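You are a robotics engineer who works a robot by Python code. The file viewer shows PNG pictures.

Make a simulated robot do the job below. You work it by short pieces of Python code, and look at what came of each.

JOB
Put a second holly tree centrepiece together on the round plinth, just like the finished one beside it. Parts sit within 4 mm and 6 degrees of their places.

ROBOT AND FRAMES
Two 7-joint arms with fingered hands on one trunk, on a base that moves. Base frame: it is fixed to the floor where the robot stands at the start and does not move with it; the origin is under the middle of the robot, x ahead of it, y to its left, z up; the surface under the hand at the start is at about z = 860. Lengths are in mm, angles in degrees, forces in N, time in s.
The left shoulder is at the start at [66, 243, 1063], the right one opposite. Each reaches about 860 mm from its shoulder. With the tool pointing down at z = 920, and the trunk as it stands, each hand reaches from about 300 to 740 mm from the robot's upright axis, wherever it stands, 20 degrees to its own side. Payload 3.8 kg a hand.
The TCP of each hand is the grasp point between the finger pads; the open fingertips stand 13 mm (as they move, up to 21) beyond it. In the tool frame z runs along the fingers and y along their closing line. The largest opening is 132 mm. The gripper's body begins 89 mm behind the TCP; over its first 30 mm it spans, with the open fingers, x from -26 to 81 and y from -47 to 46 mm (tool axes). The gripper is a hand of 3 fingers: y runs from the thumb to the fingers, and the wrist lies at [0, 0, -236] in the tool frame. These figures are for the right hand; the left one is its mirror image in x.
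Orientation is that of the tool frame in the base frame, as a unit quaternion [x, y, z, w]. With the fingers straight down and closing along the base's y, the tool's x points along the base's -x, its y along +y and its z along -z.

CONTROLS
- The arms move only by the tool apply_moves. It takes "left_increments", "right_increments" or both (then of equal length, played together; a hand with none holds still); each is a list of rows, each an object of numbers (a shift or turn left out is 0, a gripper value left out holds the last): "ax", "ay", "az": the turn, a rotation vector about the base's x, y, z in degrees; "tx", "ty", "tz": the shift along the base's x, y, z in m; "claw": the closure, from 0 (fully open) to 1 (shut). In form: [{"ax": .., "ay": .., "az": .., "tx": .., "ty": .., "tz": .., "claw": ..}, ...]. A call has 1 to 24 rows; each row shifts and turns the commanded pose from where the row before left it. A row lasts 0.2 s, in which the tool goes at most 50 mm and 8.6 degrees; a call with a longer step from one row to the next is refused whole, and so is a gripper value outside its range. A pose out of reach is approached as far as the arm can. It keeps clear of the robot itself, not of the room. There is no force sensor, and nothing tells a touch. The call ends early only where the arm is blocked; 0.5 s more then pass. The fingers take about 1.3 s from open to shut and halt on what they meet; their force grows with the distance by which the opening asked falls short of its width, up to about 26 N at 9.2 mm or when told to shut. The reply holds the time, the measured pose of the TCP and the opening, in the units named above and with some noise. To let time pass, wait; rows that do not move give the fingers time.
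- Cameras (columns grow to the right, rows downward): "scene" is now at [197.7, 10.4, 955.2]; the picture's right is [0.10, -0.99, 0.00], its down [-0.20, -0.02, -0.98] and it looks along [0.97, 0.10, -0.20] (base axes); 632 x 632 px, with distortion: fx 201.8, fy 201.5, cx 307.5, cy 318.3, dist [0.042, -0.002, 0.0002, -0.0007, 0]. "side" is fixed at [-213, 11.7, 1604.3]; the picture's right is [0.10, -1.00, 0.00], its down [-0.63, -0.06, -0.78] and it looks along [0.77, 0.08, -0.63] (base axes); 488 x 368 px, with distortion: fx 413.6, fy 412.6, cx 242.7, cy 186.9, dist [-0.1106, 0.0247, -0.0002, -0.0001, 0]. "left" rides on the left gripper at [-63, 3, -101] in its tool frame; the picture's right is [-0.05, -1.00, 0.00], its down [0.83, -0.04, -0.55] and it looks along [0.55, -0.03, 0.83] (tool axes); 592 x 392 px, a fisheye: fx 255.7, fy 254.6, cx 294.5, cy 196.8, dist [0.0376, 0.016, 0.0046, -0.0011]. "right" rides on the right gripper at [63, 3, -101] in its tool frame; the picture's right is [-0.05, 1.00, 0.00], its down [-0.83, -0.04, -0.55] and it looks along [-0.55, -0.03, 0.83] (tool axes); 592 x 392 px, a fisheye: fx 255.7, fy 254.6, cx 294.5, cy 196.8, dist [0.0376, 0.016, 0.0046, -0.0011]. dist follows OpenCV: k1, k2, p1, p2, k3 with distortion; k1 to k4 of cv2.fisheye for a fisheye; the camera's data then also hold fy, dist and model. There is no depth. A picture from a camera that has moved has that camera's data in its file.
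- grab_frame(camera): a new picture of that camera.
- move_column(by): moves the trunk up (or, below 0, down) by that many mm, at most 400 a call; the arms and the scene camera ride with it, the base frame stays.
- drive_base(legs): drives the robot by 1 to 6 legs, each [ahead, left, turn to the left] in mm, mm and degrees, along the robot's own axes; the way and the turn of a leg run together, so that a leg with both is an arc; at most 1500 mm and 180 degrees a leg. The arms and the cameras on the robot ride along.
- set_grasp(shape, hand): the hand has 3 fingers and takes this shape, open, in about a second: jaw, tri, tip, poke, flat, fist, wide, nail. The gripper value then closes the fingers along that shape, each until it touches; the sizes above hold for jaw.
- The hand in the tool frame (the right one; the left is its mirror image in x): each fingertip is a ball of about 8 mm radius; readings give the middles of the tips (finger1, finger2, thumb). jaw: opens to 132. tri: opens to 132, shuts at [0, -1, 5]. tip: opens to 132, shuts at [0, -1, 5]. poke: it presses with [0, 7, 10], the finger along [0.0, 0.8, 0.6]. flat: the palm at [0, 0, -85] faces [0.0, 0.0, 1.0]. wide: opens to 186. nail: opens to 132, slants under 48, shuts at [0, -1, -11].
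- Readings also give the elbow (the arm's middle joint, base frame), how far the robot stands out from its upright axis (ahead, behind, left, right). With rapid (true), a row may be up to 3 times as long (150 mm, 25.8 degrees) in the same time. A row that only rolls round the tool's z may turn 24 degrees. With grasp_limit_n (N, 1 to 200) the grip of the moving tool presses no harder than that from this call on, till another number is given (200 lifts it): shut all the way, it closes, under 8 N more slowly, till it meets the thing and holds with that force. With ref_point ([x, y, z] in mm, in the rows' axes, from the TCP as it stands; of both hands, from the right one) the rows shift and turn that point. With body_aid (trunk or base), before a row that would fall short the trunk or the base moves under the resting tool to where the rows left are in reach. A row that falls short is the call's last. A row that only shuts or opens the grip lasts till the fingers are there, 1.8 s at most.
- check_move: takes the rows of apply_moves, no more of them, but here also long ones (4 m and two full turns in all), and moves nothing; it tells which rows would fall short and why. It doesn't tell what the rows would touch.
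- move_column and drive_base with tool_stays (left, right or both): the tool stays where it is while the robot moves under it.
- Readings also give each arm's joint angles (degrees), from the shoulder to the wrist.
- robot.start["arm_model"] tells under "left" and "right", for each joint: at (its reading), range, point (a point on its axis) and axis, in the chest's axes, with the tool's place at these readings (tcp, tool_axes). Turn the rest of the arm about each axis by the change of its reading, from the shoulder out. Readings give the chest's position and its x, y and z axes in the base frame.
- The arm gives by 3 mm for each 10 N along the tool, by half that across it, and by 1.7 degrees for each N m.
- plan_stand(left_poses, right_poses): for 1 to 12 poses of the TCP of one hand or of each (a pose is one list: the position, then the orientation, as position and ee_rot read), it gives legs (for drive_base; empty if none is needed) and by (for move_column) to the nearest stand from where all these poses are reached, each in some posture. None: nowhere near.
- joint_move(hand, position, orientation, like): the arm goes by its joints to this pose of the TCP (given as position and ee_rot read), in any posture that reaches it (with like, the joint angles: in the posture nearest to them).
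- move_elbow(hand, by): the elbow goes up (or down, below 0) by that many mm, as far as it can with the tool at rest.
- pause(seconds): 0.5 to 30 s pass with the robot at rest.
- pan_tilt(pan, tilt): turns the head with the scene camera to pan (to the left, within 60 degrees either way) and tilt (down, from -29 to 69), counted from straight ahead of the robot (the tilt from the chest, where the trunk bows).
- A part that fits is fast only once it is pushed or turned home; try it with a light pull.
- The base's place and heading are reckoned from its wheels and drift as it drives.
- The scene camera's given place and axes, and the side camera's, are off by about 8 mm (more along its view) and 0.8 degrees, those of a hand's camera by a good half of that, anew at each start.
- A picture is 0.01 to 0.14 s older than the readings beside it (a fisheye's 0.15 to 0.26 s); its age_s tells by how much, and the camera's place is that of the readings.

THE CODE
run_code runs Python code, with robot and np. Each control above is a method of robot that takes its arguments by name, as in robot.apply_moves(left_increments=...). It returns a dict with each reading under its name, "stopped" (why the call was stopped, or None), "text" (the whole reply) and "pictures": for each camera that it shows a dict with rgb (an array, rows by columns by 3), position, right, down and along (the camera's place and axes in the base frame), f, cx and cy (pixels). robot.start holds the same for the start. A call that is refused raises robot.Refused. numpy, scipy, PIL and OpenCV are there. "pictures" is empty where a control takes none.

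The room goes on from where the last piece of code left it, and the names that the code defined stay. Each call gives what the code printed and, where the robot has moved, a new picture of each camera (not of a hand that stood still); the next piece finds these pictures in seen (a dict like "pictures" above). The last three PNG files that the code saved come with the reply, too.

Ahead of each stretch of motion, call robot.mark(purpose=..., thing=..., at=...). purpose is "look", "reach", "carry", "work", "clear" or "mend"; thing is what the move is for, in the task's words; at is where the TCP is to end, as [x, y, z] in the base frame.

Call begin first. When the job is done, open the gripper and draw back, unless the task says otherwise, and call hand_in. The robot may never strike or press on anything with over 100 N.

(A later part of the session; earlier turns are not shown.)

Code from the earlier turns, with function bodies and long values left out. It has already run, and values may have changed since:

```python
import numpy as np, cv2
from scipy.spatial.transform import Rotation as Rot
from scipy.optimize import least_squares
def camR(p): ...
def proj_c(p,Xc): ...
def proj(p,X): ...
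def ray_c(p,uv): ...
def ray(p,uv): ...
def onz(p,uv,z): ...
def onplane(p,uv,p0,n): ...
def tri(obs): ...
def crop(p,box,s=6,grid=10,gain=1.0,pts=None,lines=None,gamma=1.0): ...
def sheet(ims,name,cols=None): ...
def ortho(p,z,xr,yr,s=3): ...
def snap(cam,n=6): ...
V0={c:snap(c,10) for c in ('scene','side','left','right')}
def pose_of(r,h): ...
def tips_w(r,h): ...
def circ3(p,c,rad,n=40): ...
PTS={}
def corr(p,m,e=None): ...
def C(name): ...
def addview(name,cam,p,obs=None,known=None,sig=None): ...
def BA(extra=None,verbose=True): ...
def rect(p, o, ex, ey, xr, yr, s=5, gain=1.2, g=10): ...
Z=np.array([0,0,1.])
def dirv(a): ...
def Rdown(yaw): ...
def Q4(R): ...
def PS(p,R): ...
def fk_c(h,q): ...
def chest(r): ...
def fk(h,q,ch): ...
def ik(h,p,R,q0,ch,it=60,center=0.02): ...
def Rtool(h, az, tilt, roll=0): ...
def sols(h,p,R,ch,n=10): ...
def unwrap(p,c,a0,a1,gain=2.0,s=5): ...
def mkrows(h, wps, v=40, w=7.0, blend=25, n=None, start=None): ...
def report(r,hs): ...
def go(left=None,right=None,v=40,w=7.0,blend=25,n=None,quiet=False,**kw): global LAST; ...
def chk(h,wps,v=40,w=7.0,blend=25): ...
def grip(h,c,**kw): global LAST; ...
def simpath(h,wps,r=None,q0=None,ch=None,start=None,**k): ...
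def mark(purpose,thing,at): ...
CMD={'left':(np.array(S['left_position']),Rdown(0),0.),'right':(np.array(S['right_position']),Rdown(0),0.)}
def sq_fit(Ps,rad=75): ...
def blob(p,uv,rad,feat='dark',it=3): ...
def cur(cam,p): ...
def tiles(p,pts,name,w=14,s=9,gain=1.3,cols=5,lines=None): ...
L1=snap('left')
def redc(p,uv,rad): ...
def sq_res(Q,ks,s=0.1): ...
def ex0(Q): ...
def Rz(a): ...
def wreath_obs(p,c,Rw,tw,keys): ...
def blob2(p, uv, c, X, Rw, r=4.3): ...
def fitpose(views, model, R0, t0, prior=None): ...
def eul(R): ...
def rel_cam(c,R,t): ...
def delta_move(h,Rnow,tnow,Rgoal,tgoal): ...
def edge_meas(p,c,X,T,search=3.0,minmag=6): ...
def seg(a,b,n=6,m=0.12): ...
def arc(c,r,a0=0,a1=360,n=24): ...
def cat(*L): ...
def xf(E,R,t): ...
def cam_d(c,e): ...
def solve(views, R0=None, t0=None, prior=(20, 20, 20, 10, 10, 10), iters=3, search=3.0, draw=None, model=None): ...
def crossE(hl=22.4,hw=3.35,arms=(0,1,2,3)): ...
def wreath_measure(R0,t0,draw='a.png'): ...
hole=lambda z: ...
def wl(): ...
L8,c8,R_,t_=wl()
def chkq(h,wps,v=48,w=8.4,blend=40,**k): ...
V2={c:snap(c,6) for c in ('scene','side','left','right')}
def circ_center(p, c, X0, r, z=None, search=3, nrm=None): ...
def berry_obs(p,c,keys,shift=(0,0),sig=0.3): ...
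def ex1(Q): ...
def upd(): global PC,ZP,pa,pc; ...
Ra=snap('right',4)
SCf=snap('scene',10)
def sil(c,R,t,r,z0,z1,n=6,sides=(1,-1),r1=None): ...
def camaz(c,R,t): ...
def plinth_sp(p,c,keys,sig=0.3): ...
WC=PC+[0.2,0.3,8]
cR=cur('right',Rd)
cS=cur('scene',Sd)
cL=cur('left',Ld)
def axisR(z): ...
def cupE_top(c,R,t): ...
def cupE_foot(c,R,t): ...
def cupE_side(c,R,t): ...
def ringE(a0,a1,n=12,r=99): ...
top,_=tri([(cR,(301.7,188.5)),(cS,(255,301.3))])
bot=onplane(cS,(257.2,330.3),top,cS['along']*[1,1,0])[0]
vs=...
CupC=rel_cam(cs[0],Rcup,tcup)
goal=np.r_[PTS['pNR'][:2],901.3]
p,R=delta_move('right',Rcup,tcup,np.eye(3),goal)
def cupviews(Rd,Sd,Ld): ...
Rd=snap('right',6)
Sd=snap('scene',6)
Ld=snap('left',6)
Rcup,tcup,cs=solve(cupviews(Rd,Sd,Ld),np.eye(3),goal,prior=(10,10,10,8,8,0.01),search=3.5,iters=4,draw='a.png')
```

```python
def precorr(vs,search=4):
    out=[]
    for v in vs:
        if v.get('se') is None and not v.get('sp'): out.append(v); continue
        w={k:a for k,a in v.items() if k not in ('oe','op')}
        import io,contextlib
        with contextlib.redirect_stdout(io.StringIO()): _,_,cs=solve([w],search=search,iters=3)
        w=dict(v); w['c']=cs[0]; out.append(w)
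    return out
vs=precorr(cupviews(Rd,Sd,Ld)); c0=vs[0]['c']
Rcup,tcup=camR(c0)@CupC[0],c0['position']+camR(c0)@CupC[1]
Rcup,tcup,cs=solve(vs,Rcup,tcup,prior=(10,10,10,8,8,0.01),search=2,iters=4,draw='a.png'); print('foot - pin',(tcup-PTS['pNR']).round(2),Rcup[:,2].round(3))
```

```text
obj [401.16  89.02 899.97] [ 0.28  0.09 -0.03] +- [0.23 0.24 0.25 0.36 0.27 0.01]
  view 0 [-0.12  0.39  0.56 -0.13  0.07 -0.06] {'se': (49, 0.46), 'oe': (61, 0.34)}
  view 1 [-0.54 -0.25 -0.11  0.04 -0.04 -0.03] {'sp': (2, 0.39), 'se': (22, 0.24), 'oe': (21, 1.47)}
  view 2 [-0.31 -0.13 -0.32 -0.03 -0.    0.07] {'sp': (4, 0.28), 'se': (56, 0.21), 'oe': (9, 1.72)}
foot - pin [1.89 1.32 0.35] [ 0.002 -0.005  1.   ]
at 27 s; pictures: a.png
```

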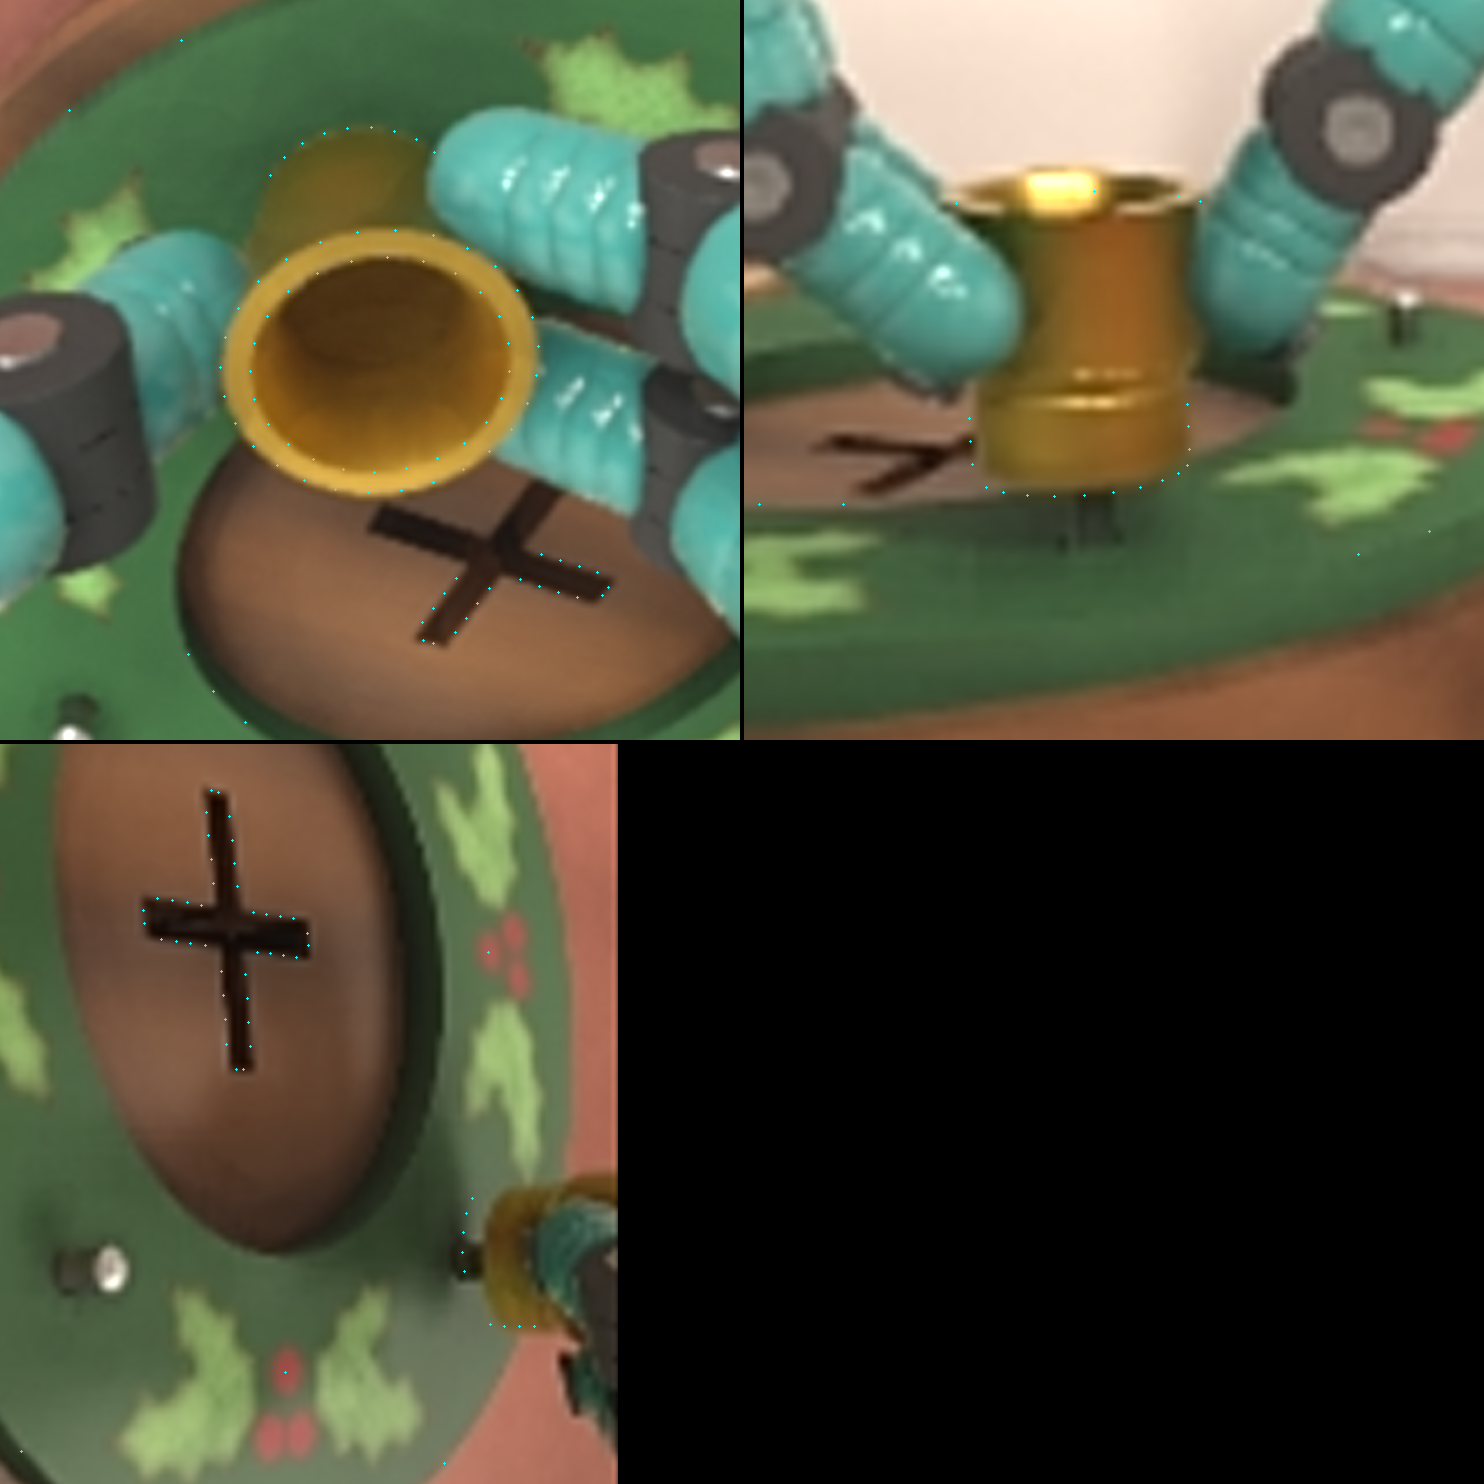

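```python
def fit_r(p,c,ctr,r,a0=0,a1=360,n=40,free=True,search=2.5):
    ctr=np.array(ctr,float)
    for it in range(3):
        E=arc(ctr,r,a0,a1,n); uv,nn,ok=edge_meas(p,c,E[0],E[1],search if it==0 else 1.5); U=(E[0]-ctr)/r
        s=least_squares(lambda d:np.r_[((proj(c,ctr+[d[1],d[2],0]+(r+d[0])*U[ok])-uv[ok])*nn[ok]).sum(1),d[1:]*(0.01 if free else 100)],[0,0,0],loss='cauchy',f_scale=0.3); r+=s.x[0]; ctr[:2]+=s.x[1:]
    return round(r,2),ctr.round(2),int(ok.sum())
wc0=np.mean([PTS[k] for k in ('hNL','hNR','hFL','hFR')],0); print(wc0)
print('wreath out',fit_r(L1,C('left1'),wc0,99,free=False),fit_r(L1,C('left1'),wc0,99),'in',fit_r(L1,C('left1'),wc0,51.5,free=False),fit_r(L1,C('left1'),wc0,51.5))
WC=np.mean([PTS['wb%d0'%i] for i in (0,2)],0); print(WC)
print('seated',fit_r(V2['left'],C('left9'),WC,99),fit_r(V2['left'],C('left9'),WC,51.3),fit_r(L8,C('left8'),WC,99),fit_r(L8,C('left8'),WC,51.3))
for p,c in ((V2['right'],C('right9')),(V2['scene'],C('scene9')),(Ra,cur('right',Ra))):
    print('rim',fit_r(p,c,PTS['cup1b'],14.8,search=2),fit_r(p,c,PTS['cup1b'],12.1,search=2))
print('rim',fit_r(V0['right'],C('right0'),PTS['cup1'],14.8,search=2),fit_r(V0['right'],C('right0'),PTS['cup1'],12.1,search=2))
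X=PTS['cup1b']; c=C('scene9'); az=np.degrees(np.arctan2(X[1]-c['position'][1],X[0]-c['position'][0]))
I=rect(c,np.r_[X[:2],X[2]-30],dirv(az-90),Z,(-22,22),(-12,42),18,gain=1.6,g=2); I.save('a.png')
```

```text
[452.54442296 414.10104643 875.71373765]
wreath out (np.float64(98.7), array([452.54, 414.1 , 875.71]), 37) (np.float64(98.72), array([452.5 , 414.06, 875.71]), 37) in (np.float64(51.69), array([452.54, 414.1 , 875.71]), 36) (np.float64(51.68), array([452.56, 414.16, 875.71]), 36)
[460.35714008 131.4909835  891.73593173]
seated (np.float64(99.25), array([460.44, 131.54, 891.74]), 39) (np.float64(51.94), array([460.57, 131.46, 891.74]), 40) (np.float64(98.85), array([460.32, 131.39, 891.74]), 31) (np.float64(51.78), array([460.47, 131.53, 891.74]), 37)
rim (np.float64(14.66), array([329.  ,  42.15, 890.33]), 40) (np.float64(12.02), array([328.98,  42.18, 890.33]), 38)
rim (np.float64(14.54), array([329.06,  42.16, 890.33]), 40) (np.float64(11.88), array([329.04,  42.14, 890.33]), 33)
rim (np.float64(14.53), array([329.34,  42.43, 890.33]), 40) (np.float64(11.79), array([329.44,  42.39, 890.33]), 40)
rim (np.float64(14.52), array([376.82, -41.57, 890.31]), 40) (np.float64(11.87), array([376.76, -41.55, 890.31]), 40)
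at 27 s; pictures: a.png
```

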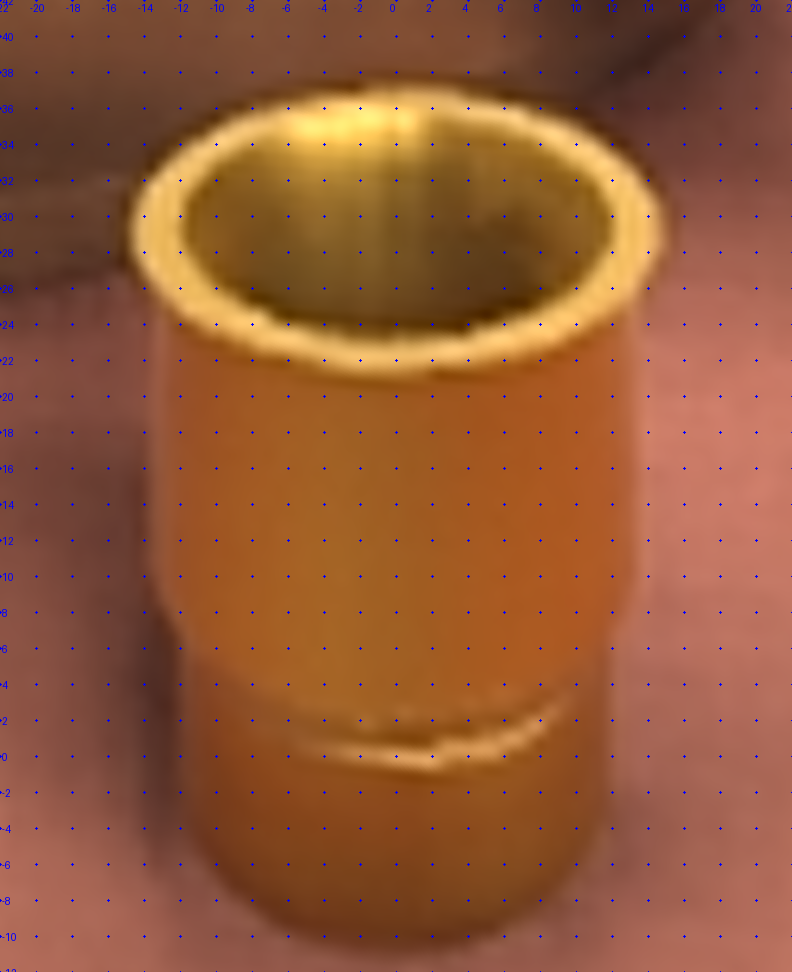

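```python
HC=30.6; ZT=859.7
def cupE_top(c,R,t):
    a=camaz(c,R,t); return cat(arc([0,0,HC],14.55,0,360,28),arc([0,0,HC],11.87,0,360,24),arc([0,0,0],12.0,a-50,a+50,9))
def cupE_foot(c,R,t):
    a=camaz(c,R,t); return cat(arc([0,0,0],12.0,a-75,a+75,11),sil(c,R,t,12.0,1,7,3))
def cupE_side(c,R,t):
    a=camaz(c,R,t); return cat(cupE_foot(c,R,t),arc([0,0,HC],14.55,a+100,a+260,8))
def ringE(a0,a1,n=12,r=98.85): return arc(WC,r,a0,a1,n)
def inE(a0,a1,n=10): return arc(WC,51.75,a0,a1,n)
def cupviews(Rd,Sd,Ld):
    cR=cur('right',Rd); cS=cur('scene',Sd); cL=cur('left',Ld)
    return [dict(p=Rd,c=cR,oe=cupE_top,se=cat(crossE(22.3,3.2,(0,1)),ringE(150,250),ringE(-20,50),inE(-60,40)),sig=(1,0.2),gain=1.6,box=(220,110,380,270)),
    dict(p=Sd,c=cS,oe=cupE_side,se=cat(ringE(135,255,20),inE(110,190,8)),sp=[(PTS['pNL'],blob(Sd,proj(cS,PTS['pNL'])[0],2.2,'bright'),0.5)],sig=(1,0.2),gain=1.5,box=(220,285,300,365)),
    dict(p=Ld,c=cL,oe=cupE_foot,se=cat(crossE(22.3,3.2),ringE(30,200,16)),sp=plinth_sp(Ld,cL,['b20','b30']),sig=(1,0.2),box=(500,150,592,260))]
vs=precorr(cupviews(Rd,Sd,Ld))
Rcup,tcup,cs=solve(vs,np.eye(3),[400,88.4,901.8],prior=(10,10,10,8,8,0.01),search=2,iters=4,draw='a.png'); print('foot - pin',(tcup-PTS['pNR']).round(2),Rcup[:,2].round(3))
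```

```text
obj [399.53  88.04 902.15] [ 0.94 -0.77 -0.01] +- [0.18 0.22 0.17 0.32 0.23 0.01]
  view 0 [-0.93 -0.6   1.24  0.05  0.13 -0.02] {'se': (51, 0.16), 'oe': (61, 0.17)}
  view 1 [-0.95 -0.88  0.74 -0.17 -0.04  0.04] {'sp': (2, 0.37), 'se': (22, 0.23), 'oe': (24, 0.49)}
  view 2 [-0.3  -0.25 -0.12  0.02 -0.14 -0.03] {'sp': (4, 0.66), 'se': (56, 0.21), 'oe': (17, 0.74)}
foot - pin [0.26 0.34 2.53] [-0.014 -0.016  1.   ]
at 27 s; pictures: a.png
```

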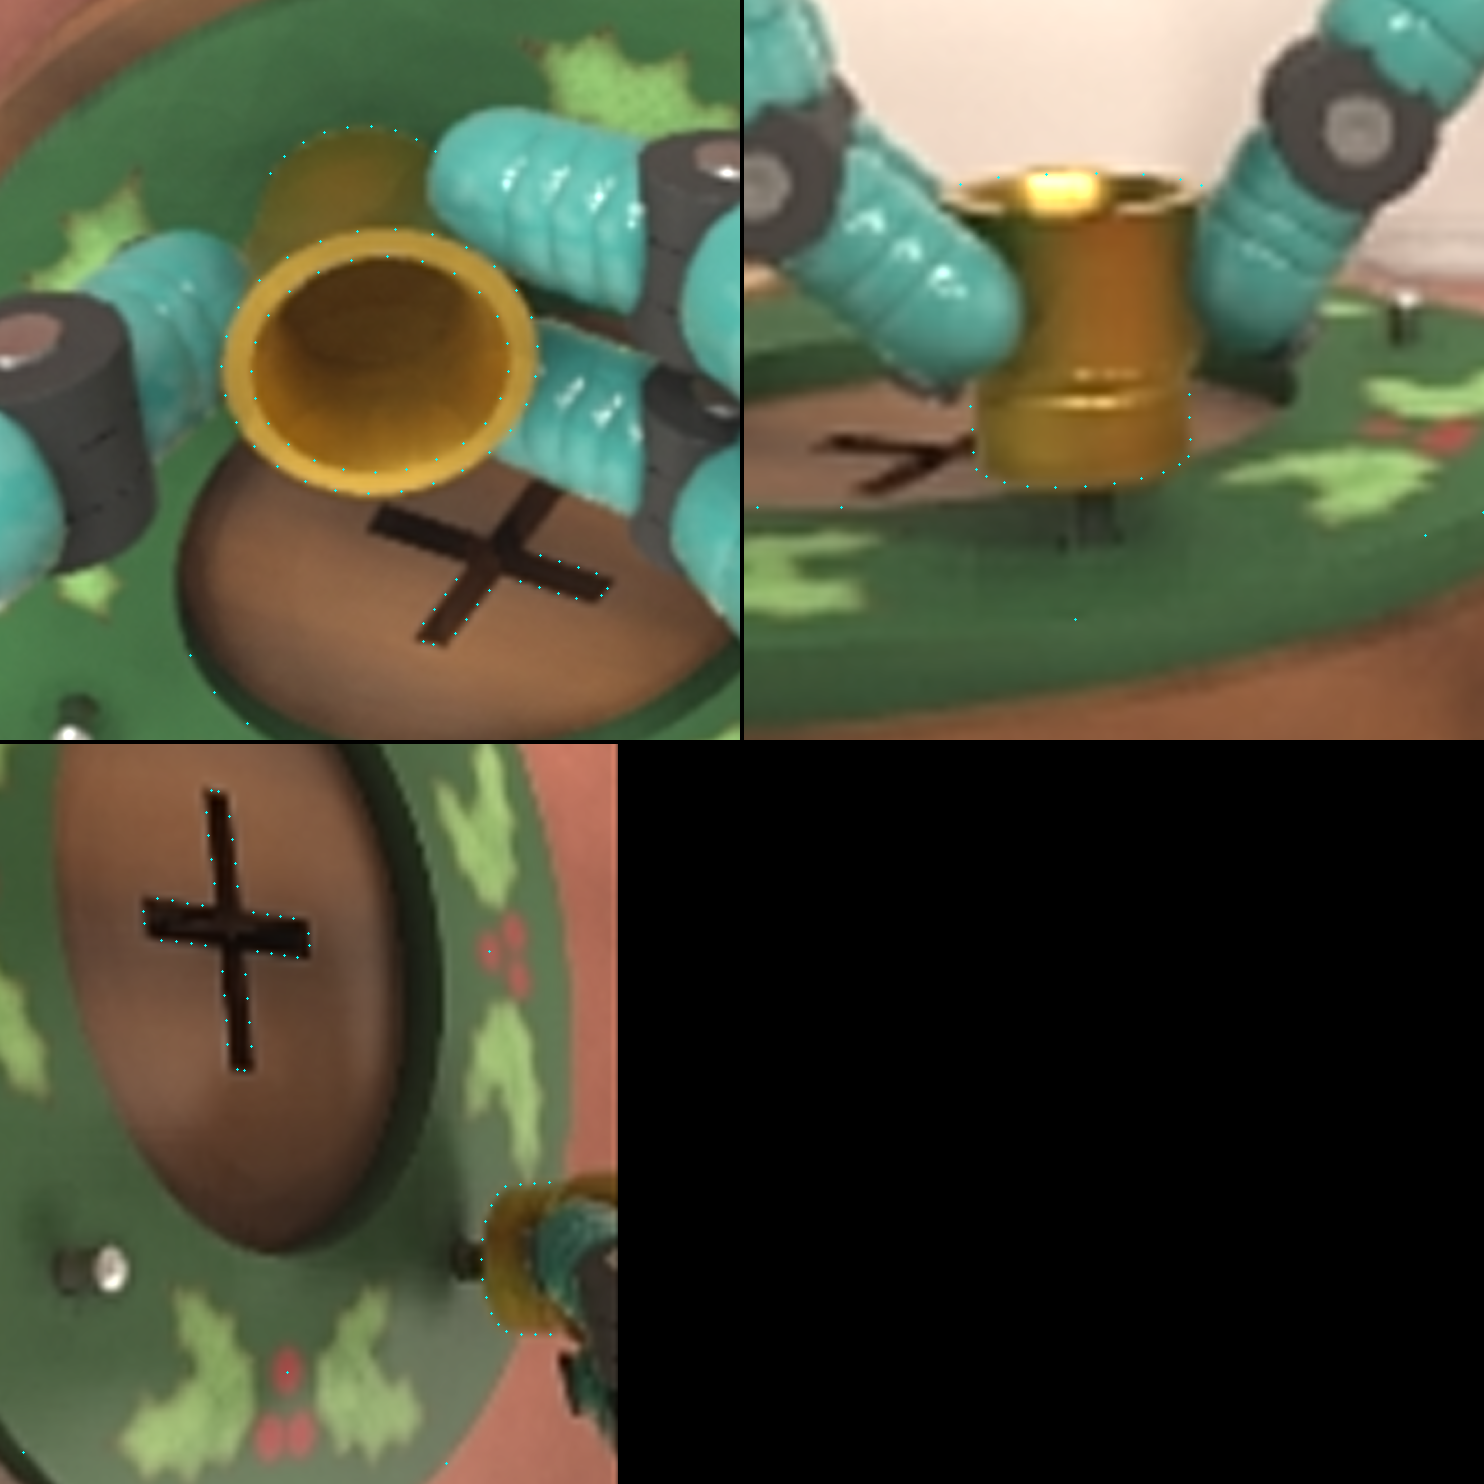

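```python
CupC=rel_cam(cs[0],Rcup,tcup)
r=go(right=[(CMD['right'][0]+[-0.2,-0.3,-12.3],None,None)],v=3)
Rd=snap('right',6); Sd=snap('scene',6); Ld=snap('left',6)
vs=precorr(cupviews(Rd,Sd,Ld)); c0=vs[0]['c']
Rcup,tcup=camR(c0)@CupC[0],c0['position']+camR(c0)@CupC[1]; print(tcup)
Rcup,tcup,cs=solve(vs,Rcup,tcup,prior=(10,10,10,8,8,0.01),search=2.5,iters=4,draw='a.png'); print('foot - pin',(tcup-PTS['pNR']).round(2),'above wreath',tcup[2]-WC[2],Rcup[:,2].round(3))
```

```text
t 28.2 stopped None
right [400.4  83.6 917.1] err [1.1 0.2 3.3] [-0.1  -0.16 -0.19] w 19.6 tips [[12.8, 17.1, 3.9], [-11.8, 19.0, 5.4], [0.5, -14.5, 2.2]] q [117.3, 29.0, -65.5, 101.8, 92.8, -95.3, -11.3] elbow [410.0, -224.3, 1106.8]
chest [39.6, 0.4, 1076.1] [0.8948, 0.0, -0.4466] base [-1.1, -0.1, -0.2] out [501.0, 280.0, 634.0, 309.0]
[399.65231246  88.55305216 892.17267302]
obj [399.83  88.15 892.32] [ 0.3  -1.13 -0.04] +- [0.2  0.24 0.2  0.36 0.24 0.01]
  view 0 [-0.25 -0.26 -0.25  0.1  -0.06 -0.01] {'se': (49, 0.23), 'oe': (59, 0.2)}
  view 1 [-0.78 -0.42  0.29 -0.07 -0.07 -0.01] {'sp': (2, 0.25), 'se': (22, 0.19), 'oe': (23, 0.54)}
  view 2 [-0.36 -0.24 -0.11  0.02 -0.09  0.02] {'sp': (4, 0.48), 'se': (56, 0.25), 'oe': (11, 0.74)}
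foot - pin [ 0.56  0.45 -7.3 ] above wreath 0.5846402856258237 [-0.02  -0.005  1.   ]
at 28 s; pictures: scene, right, side, a.png
```

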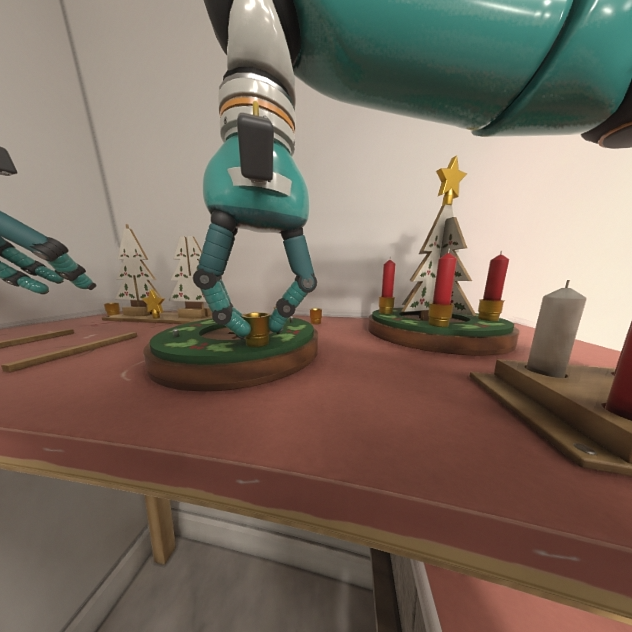

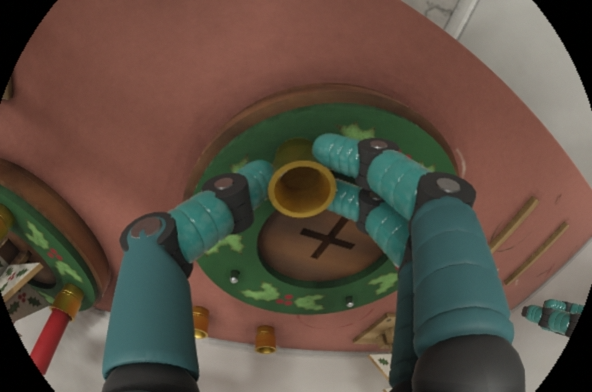

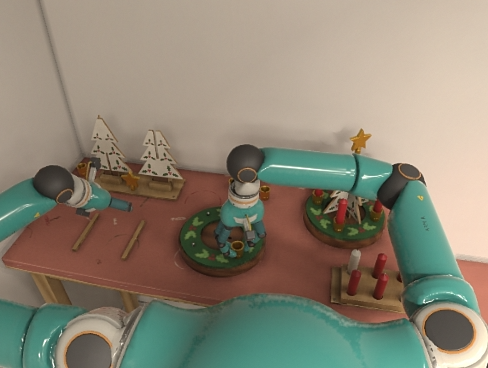

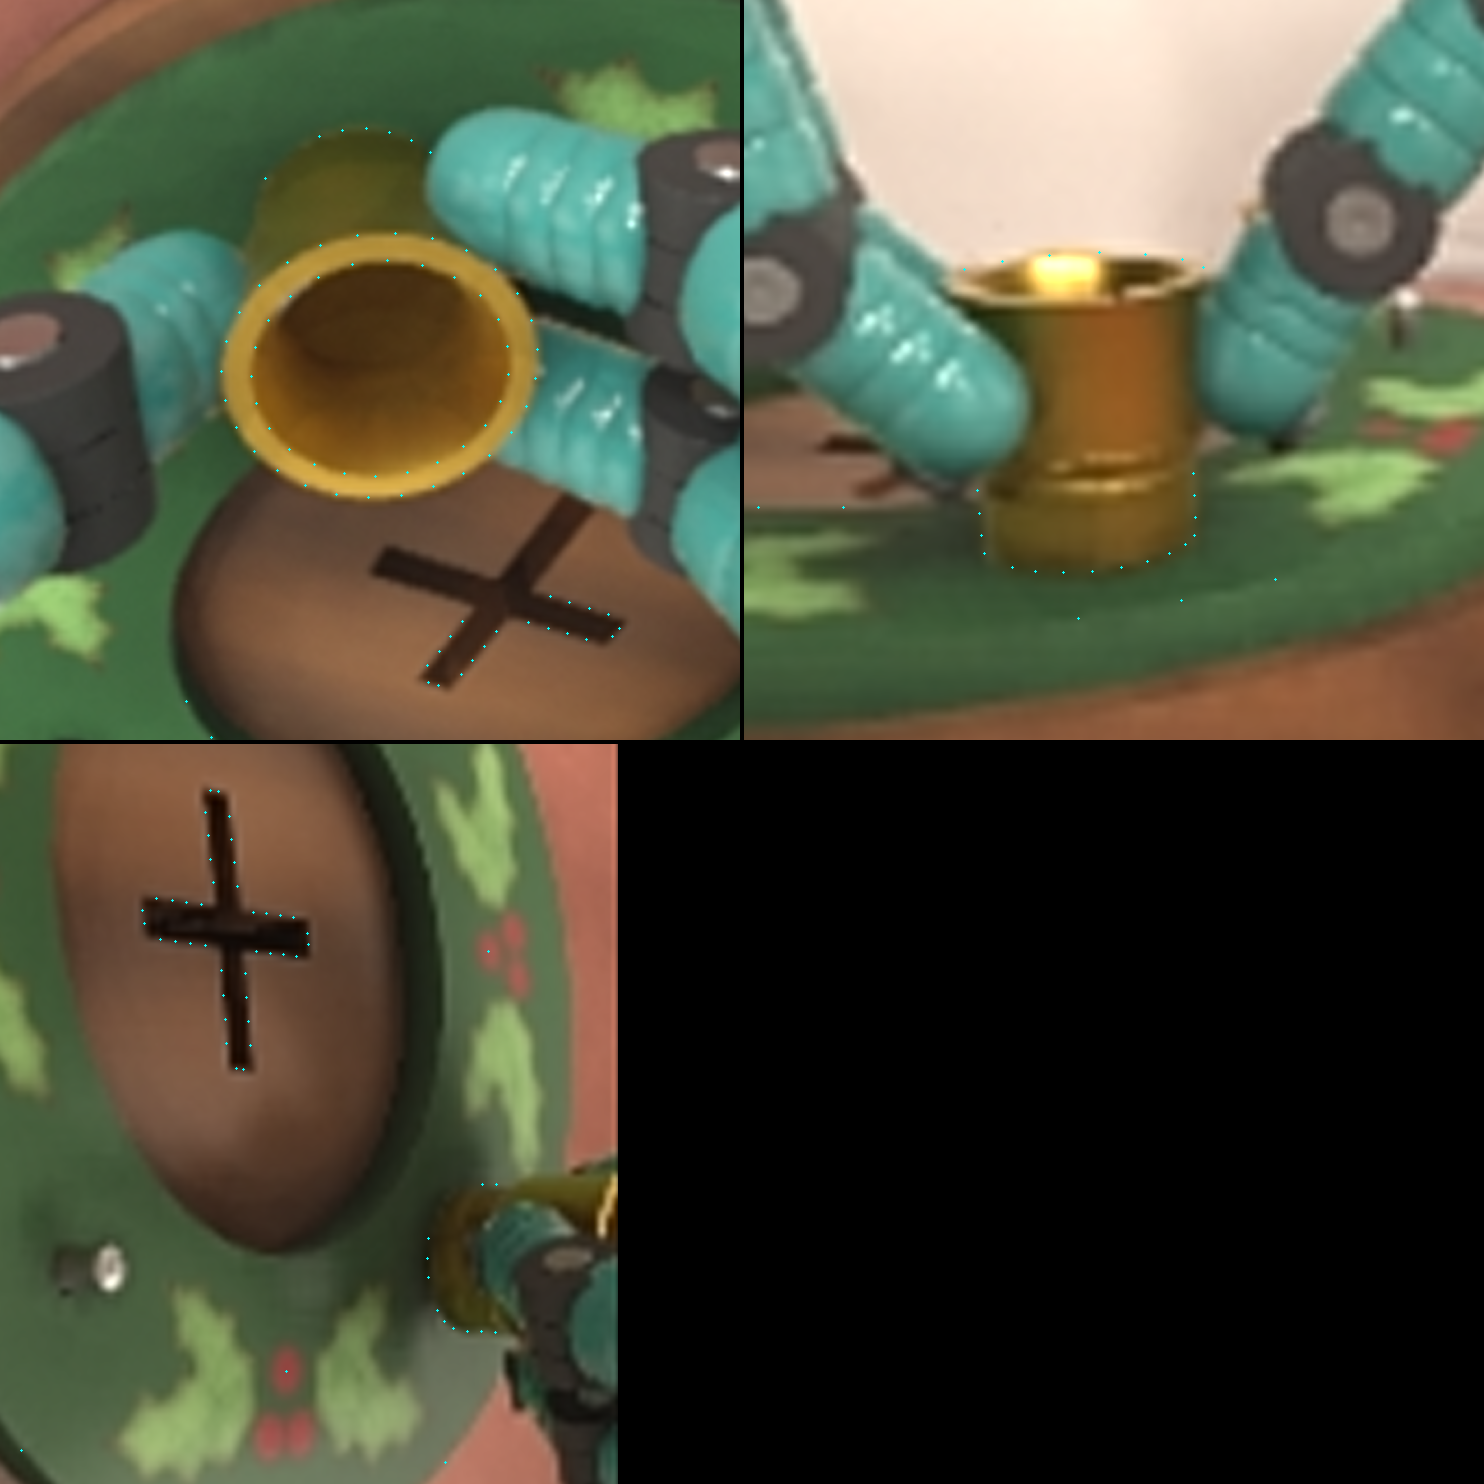

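```python
mark('work','candle cup',CMD['right'][0]-[0,0,2.5])
CupC=rel_cam(cs[0],Rcup,tcup)
r=go(right=[(CMD['right'][0]+[0,0,-2.5],None,None)],v=2.5)
Rd=snap('right',6); Sd=snap('scene',6); Ld=snap('left',6)
vs=precorr(cupviews(Rd,Sd,Ld))
Rcup,tcup,cs=solve(vs,Rcup,tcup,prior=(10,10,10,8,8,0.01),search=3,iters=4,draw='a.png'); print('foot - pin',(tcup-PTS['pNR']).round(2),'above wreath',tcup[2]-WC[2],Rcup[:,2].round(3))
```

```text
t 28.7 stopped None
right [400.3  83.6 916.8] err [1.  0.2 5.5] [ 0.01 -0.14 -0.19] w 19.6 tips [[12.8, 17.1, 3.9], [-11.8, 19.0, 5.4], [0.5, -14.5, 2.2]] q [117.2, 29.0, -65.5, 101.8, 92.8, -95.3, -11.3] elbow [410.0, -224.3, 1106.8]
chest [39.3, 0.2, 1076.1] [0.8948, 0.0, -0.4464] base [-1.1, -0.1, -0.2] out [501.0, 280.0, 634.0, 309.0]
obj [399.43  88.01 892.11] [-0.28 -0.26 -0.04] +- [0.19 0.25 0.19 0.4  0.24 0.01]
  view 0 [-0.14 -0.02  0.19  0.02  0.03 -0.06] {'se': (48, 0.18), 'oe': (59, 0.24)}
  view 1 [-0.38 -0.27  0.08 -0.01 -0.02 -0.  ] {'sp': (2, 0.18), 'se': (22, 0.2), 'oe': (24, 0.61)}
  view 2 [-0.17 -0.19 -0.16  0.   -0.06  0.  ] {'sp': (4, 0.43), 'se': (56, 0.18), 'oe': (14, 0.6)}
foot - pin [ 0.16  0.3  -7.51] above wreath 0.37287289163907644 [-0.004  0.005  1.   ]
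at 29 s; pictures: scene, side, a.png
```

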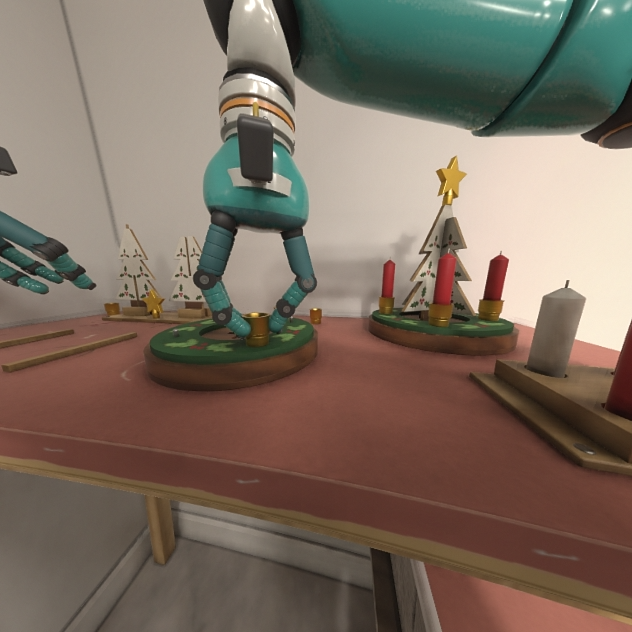

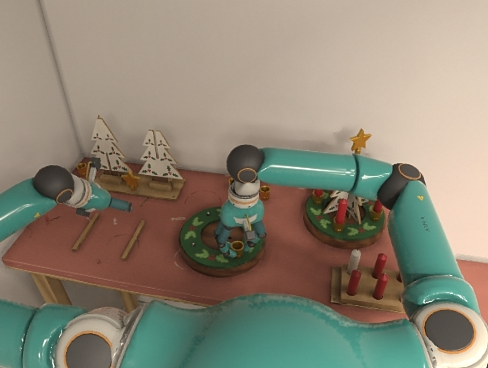

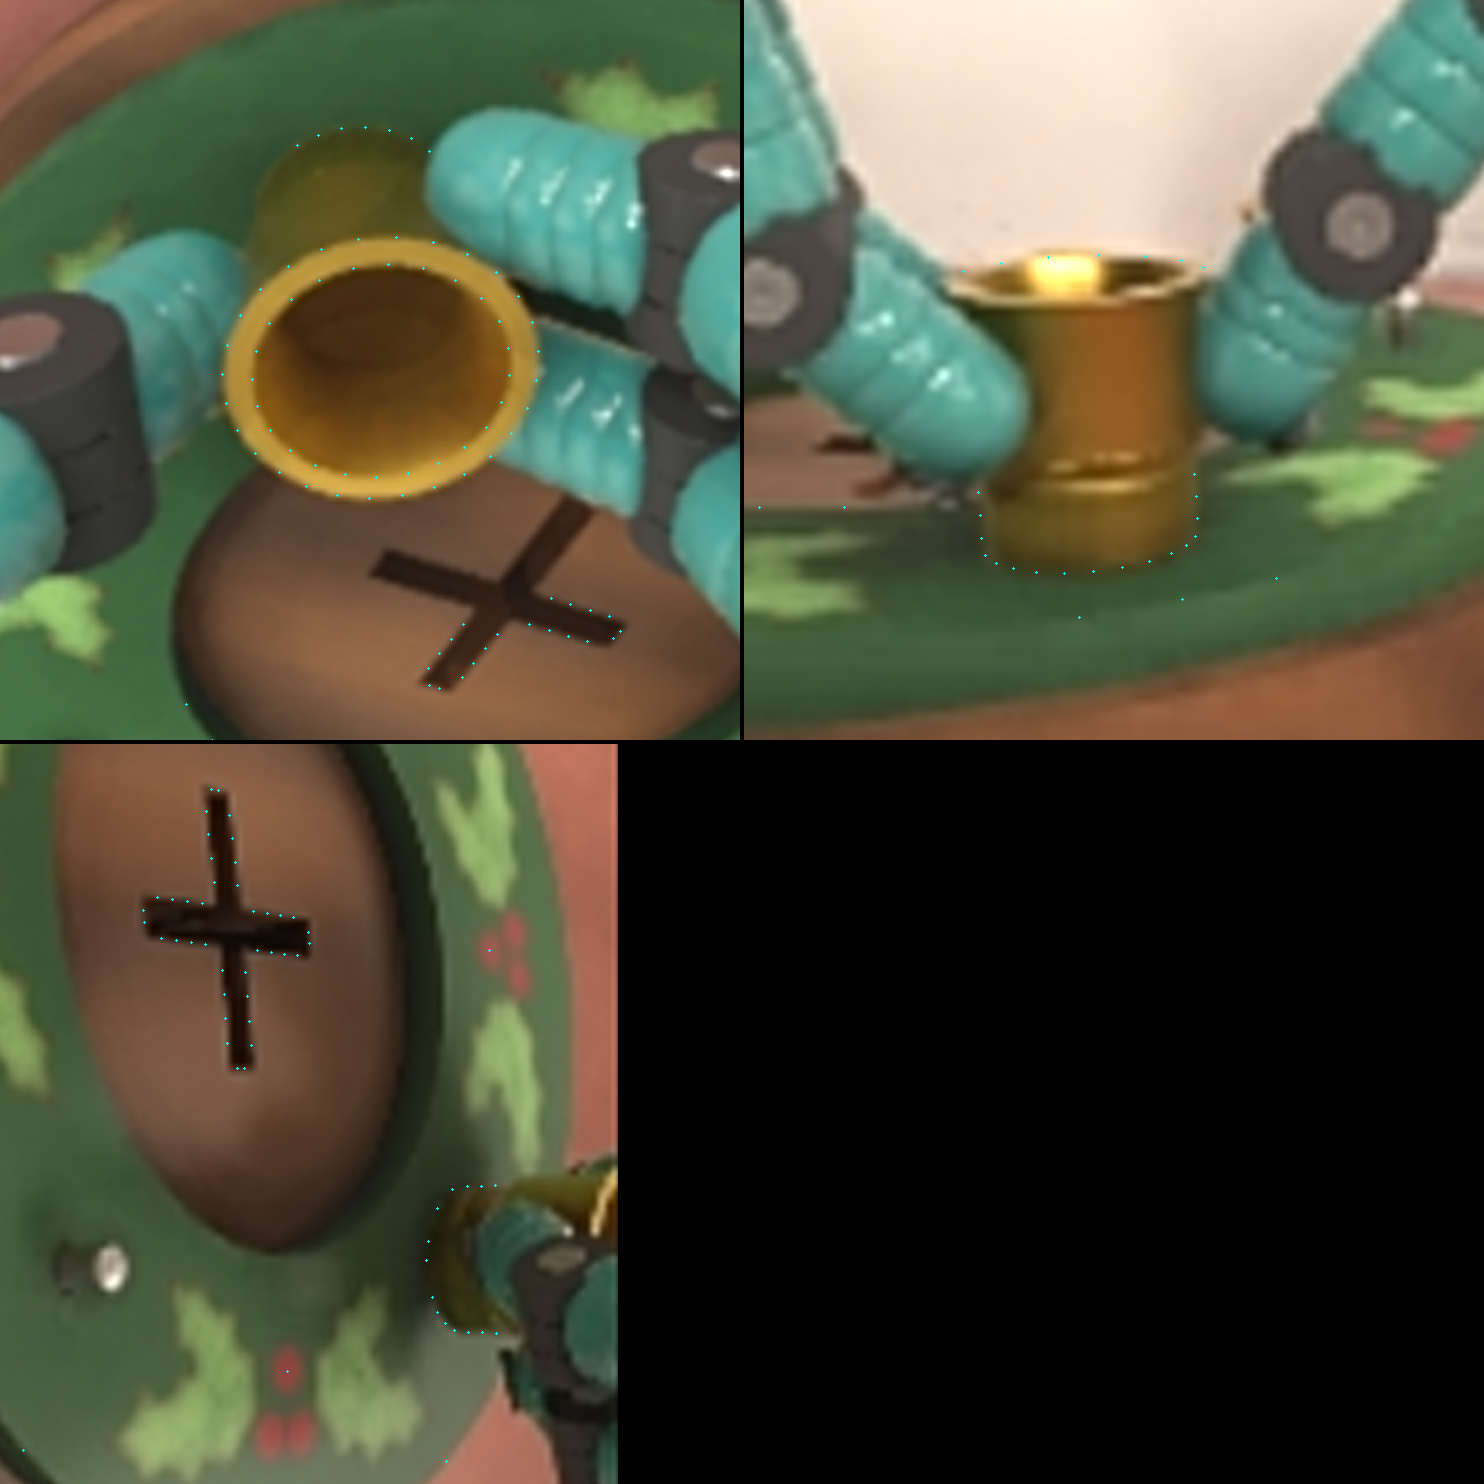

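```python
SD=C('side0')
ct=dict(cFL=(356.0,250.8),cFM=(382.3,254.5),cFR=(409.0,257.8),cNL=(356.5,270.7),cNM=(384.0,274.2),cNR=(411.3,277.8))
for k,uv in ct.items(): print(k,onz(SD,uv,950.8)[0].round(1))
print(PTS['w1'])
crop(V0['right'],(0,0,210,130),7,gain=1.6,pts=proj(C('right0'),[onz(SD,uv,950.8)[0] for uv in ct.values()])).save('a.png')
c=C('scene0'); X=PTS['w1']; az=np.degrees(np.arctan2(X[1]-c['position'][1],X[0]-c['position'][0]))
I1=rect(c,np.r_[X[:2],ZT],dirv(az-90),Z,(-40,40),(0,110),8,gain=1.4,g=5)
X=PTS['fc1']; az=np.degrees(np.arctan2(X[1]-c['position'][1],X[0]-c['position'][0]))
I2=rect(cur('scene',SCf),np.r_[X[:2],WC[2]],dirv(az-90),Z,(-40,40),(0,110),8,gain=1.2,g=5)
sheet([I1,I2],'b.png')
g2=np.r_[PTS['cup2'][:2],883.5]; R2=Rtool('left',-20,24); g2=g2-R2@[0,2,0]*0-dirv(-20)*1.8
wl_=[([545,215,965],Rtool('left',-15,30),None),(g2-R2[:,2]*50,R2,0.58)]
print(chkq('left',wl_+[(g2,None,None),([690,130,950],None,None)],v=35,w=6))
```

```text
cFL [ 382.6 -166.4  950.8]
cFM [ 377.  -221.2  950.8]
cFR [ 372.5 -276.7  950.8]
cNL [ 328.7 -161.9  950.8]
cNM [ 324.3 -216.7  950.8]
cNR [ 319.4 -271.   950.8]
[ 383.55653922 -167.78170108  950.6722946 ]
(18, 'every row is in reach')
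at 29 s; pictures: scene, side, a.png, b.png
```

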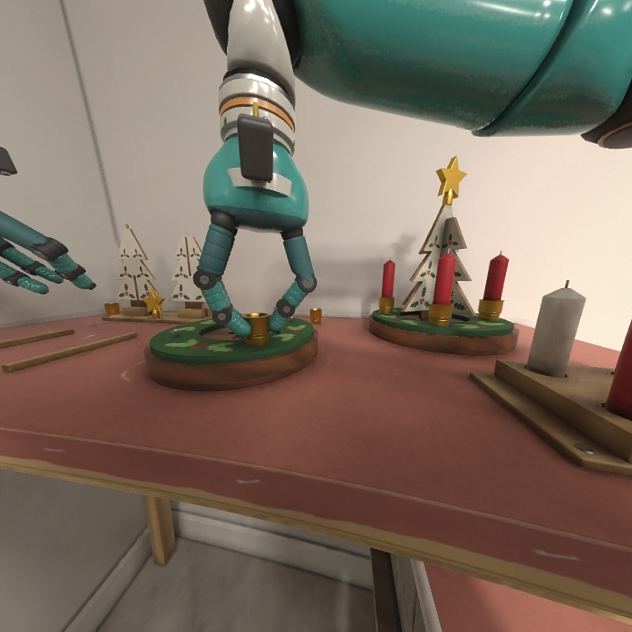

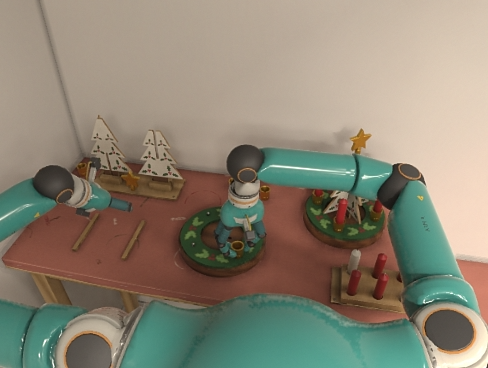

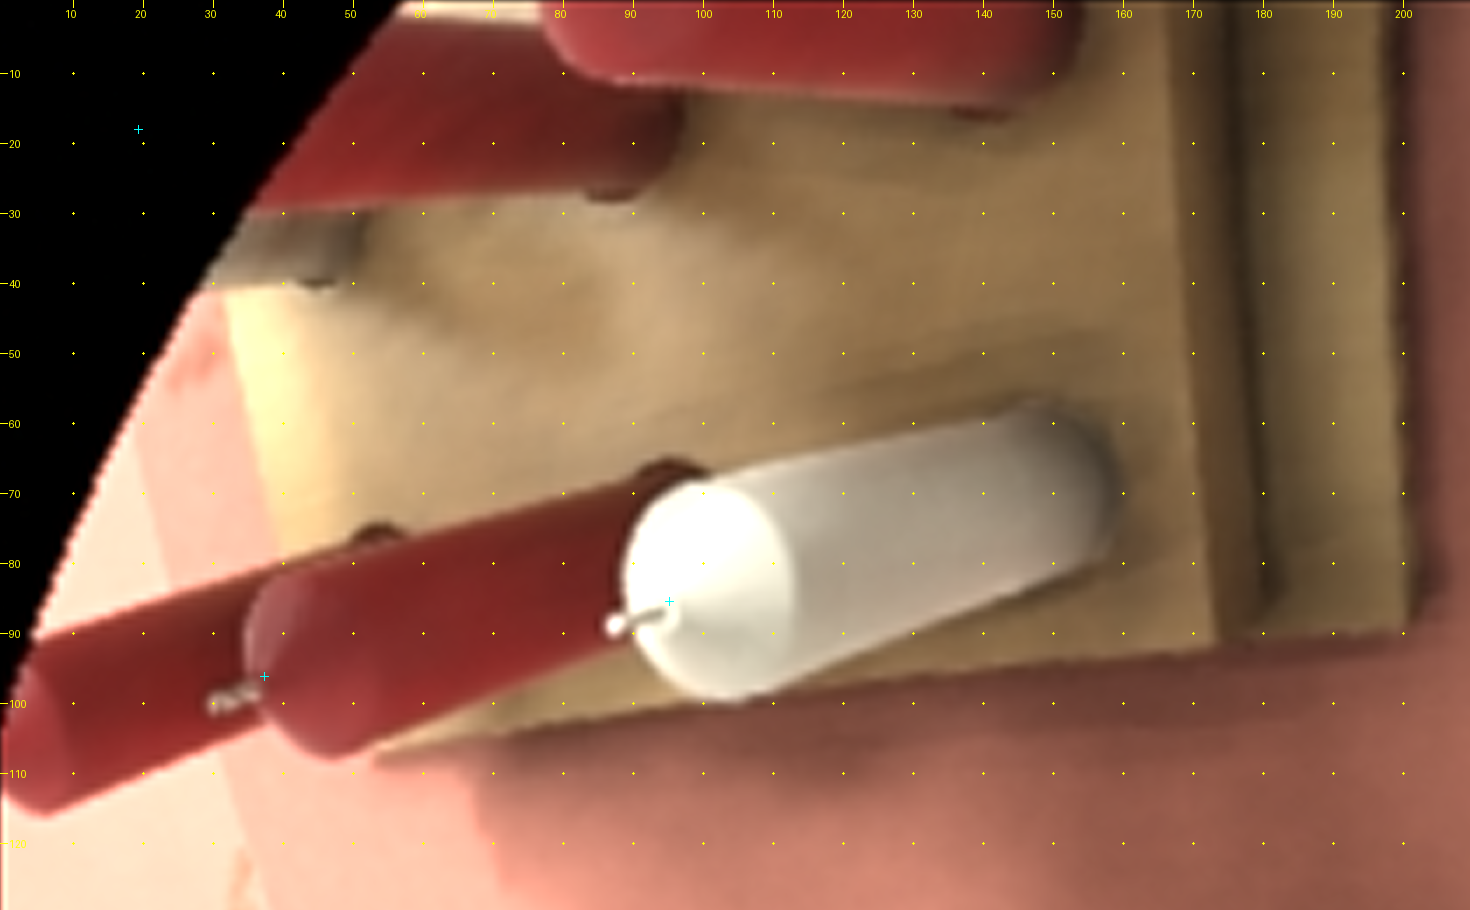

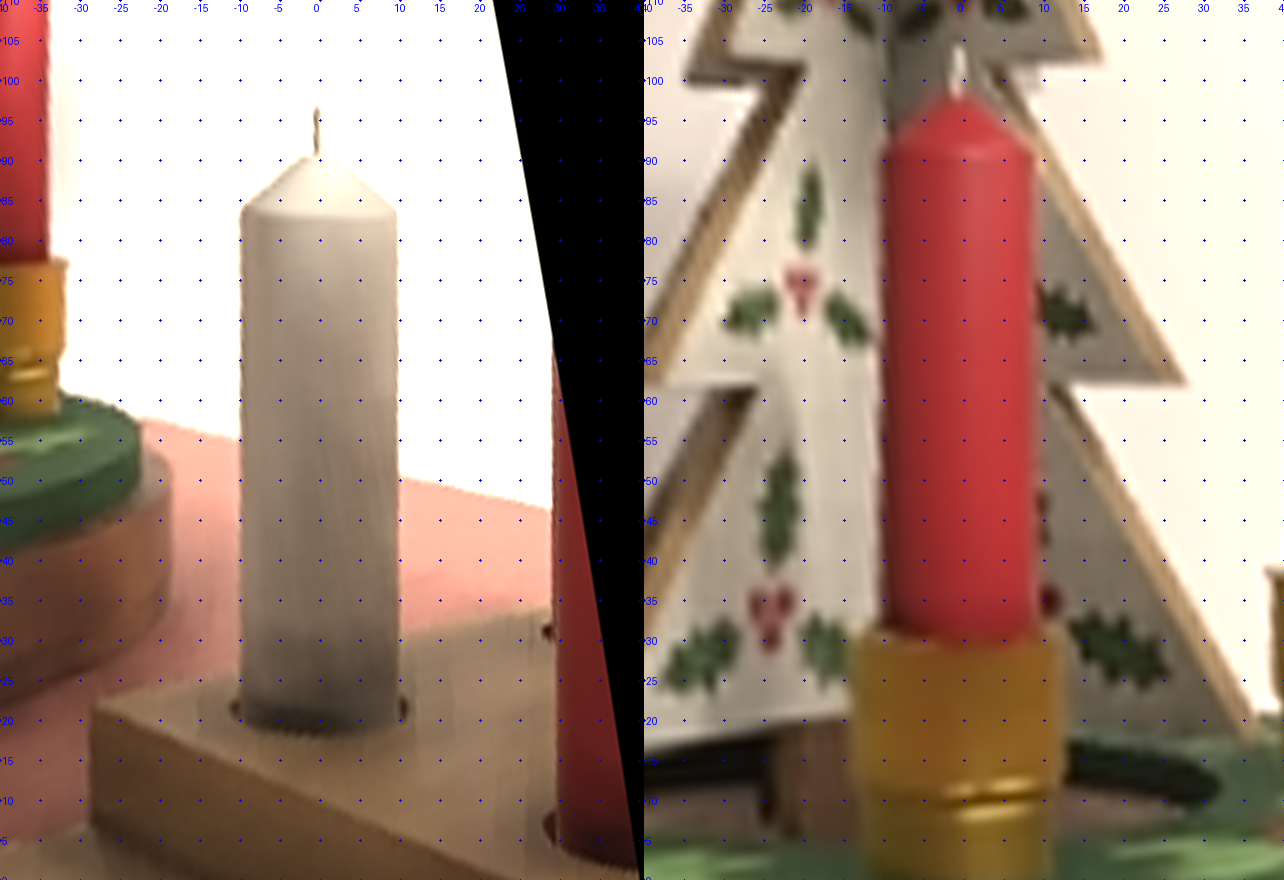

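```python
CAN=dict(FL=np.array([383.5,-167.6]),FM=np.array([378.3,-222.4]),FR=np.array([373.4,-277.4]),NL=np.array([329.0,-162.6]),NM=np.array([324.2,-217.4]),NR=np.array([319.3,-272.2]))
mark('clear','candle cup',CMD['right'][0]+[0,0,50])
r=go(right=[(CMD['right'][0]+[0,0,4],None,0.63)],n=3,quiet=True)
wr_=[(CMD['right'][0]+[0,0,42],None,None),([345,-70,985],Rdown(32),0.68),(np.r_[CAN['NL'],985],Rdown(40),0.7)]
print(chkq('right',wr_+[(np.r_[CAN['NL'],930],None,None)],v=35))
mark('reach','candle cup',g2)
wl_=[([478,380,957],None,None),([545,215,965],Rtool('left',-15,30),None),(g2-R2[:,2]*50,R2,0.58)]
r=go(left=wl_,right=wr_,v=30,w=6,blend=40)
```

```text
(13, 'every row is in reach')
t 32.8 stopped None
left [576.6 143.4 949.1] err [-41.9  96.3  19.9] [-1.08 -3.45  2.84] w 56.0 tips [[-12.5, 36.5, 5.2], [12.2, 35.7, 5.0], [-0.5, -36.6, 3.8]] q [-49.1, 146.9, 85.9, 102.1, -91.4, 62.7, -41.4] elbow [299.3, 417.1, 1189.1]
right [342.  -93.5 986.2] err [13.  69.1  1.2] [ 0.15 -0.07 -6.28] w 42.4 tips [[11.7, 28.5, 5.1], [-11.9, 28.9, 5.5], [-0.3, -29.9, 4.0]] q [117.8, 59.5, -55.5, 129.1, 112.9, -100.5, -23.7] elbow [361.8, -387.0, 1158.2]
chest [40.2, -0.8, 1078.6] [0.8951, 0.0001, -0.4459] base [-1.1, -0.1, -0.2] out [611.0, 280.0, 490.0, 453.0]
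at 33 s; pictures: scene, right, left, side
```

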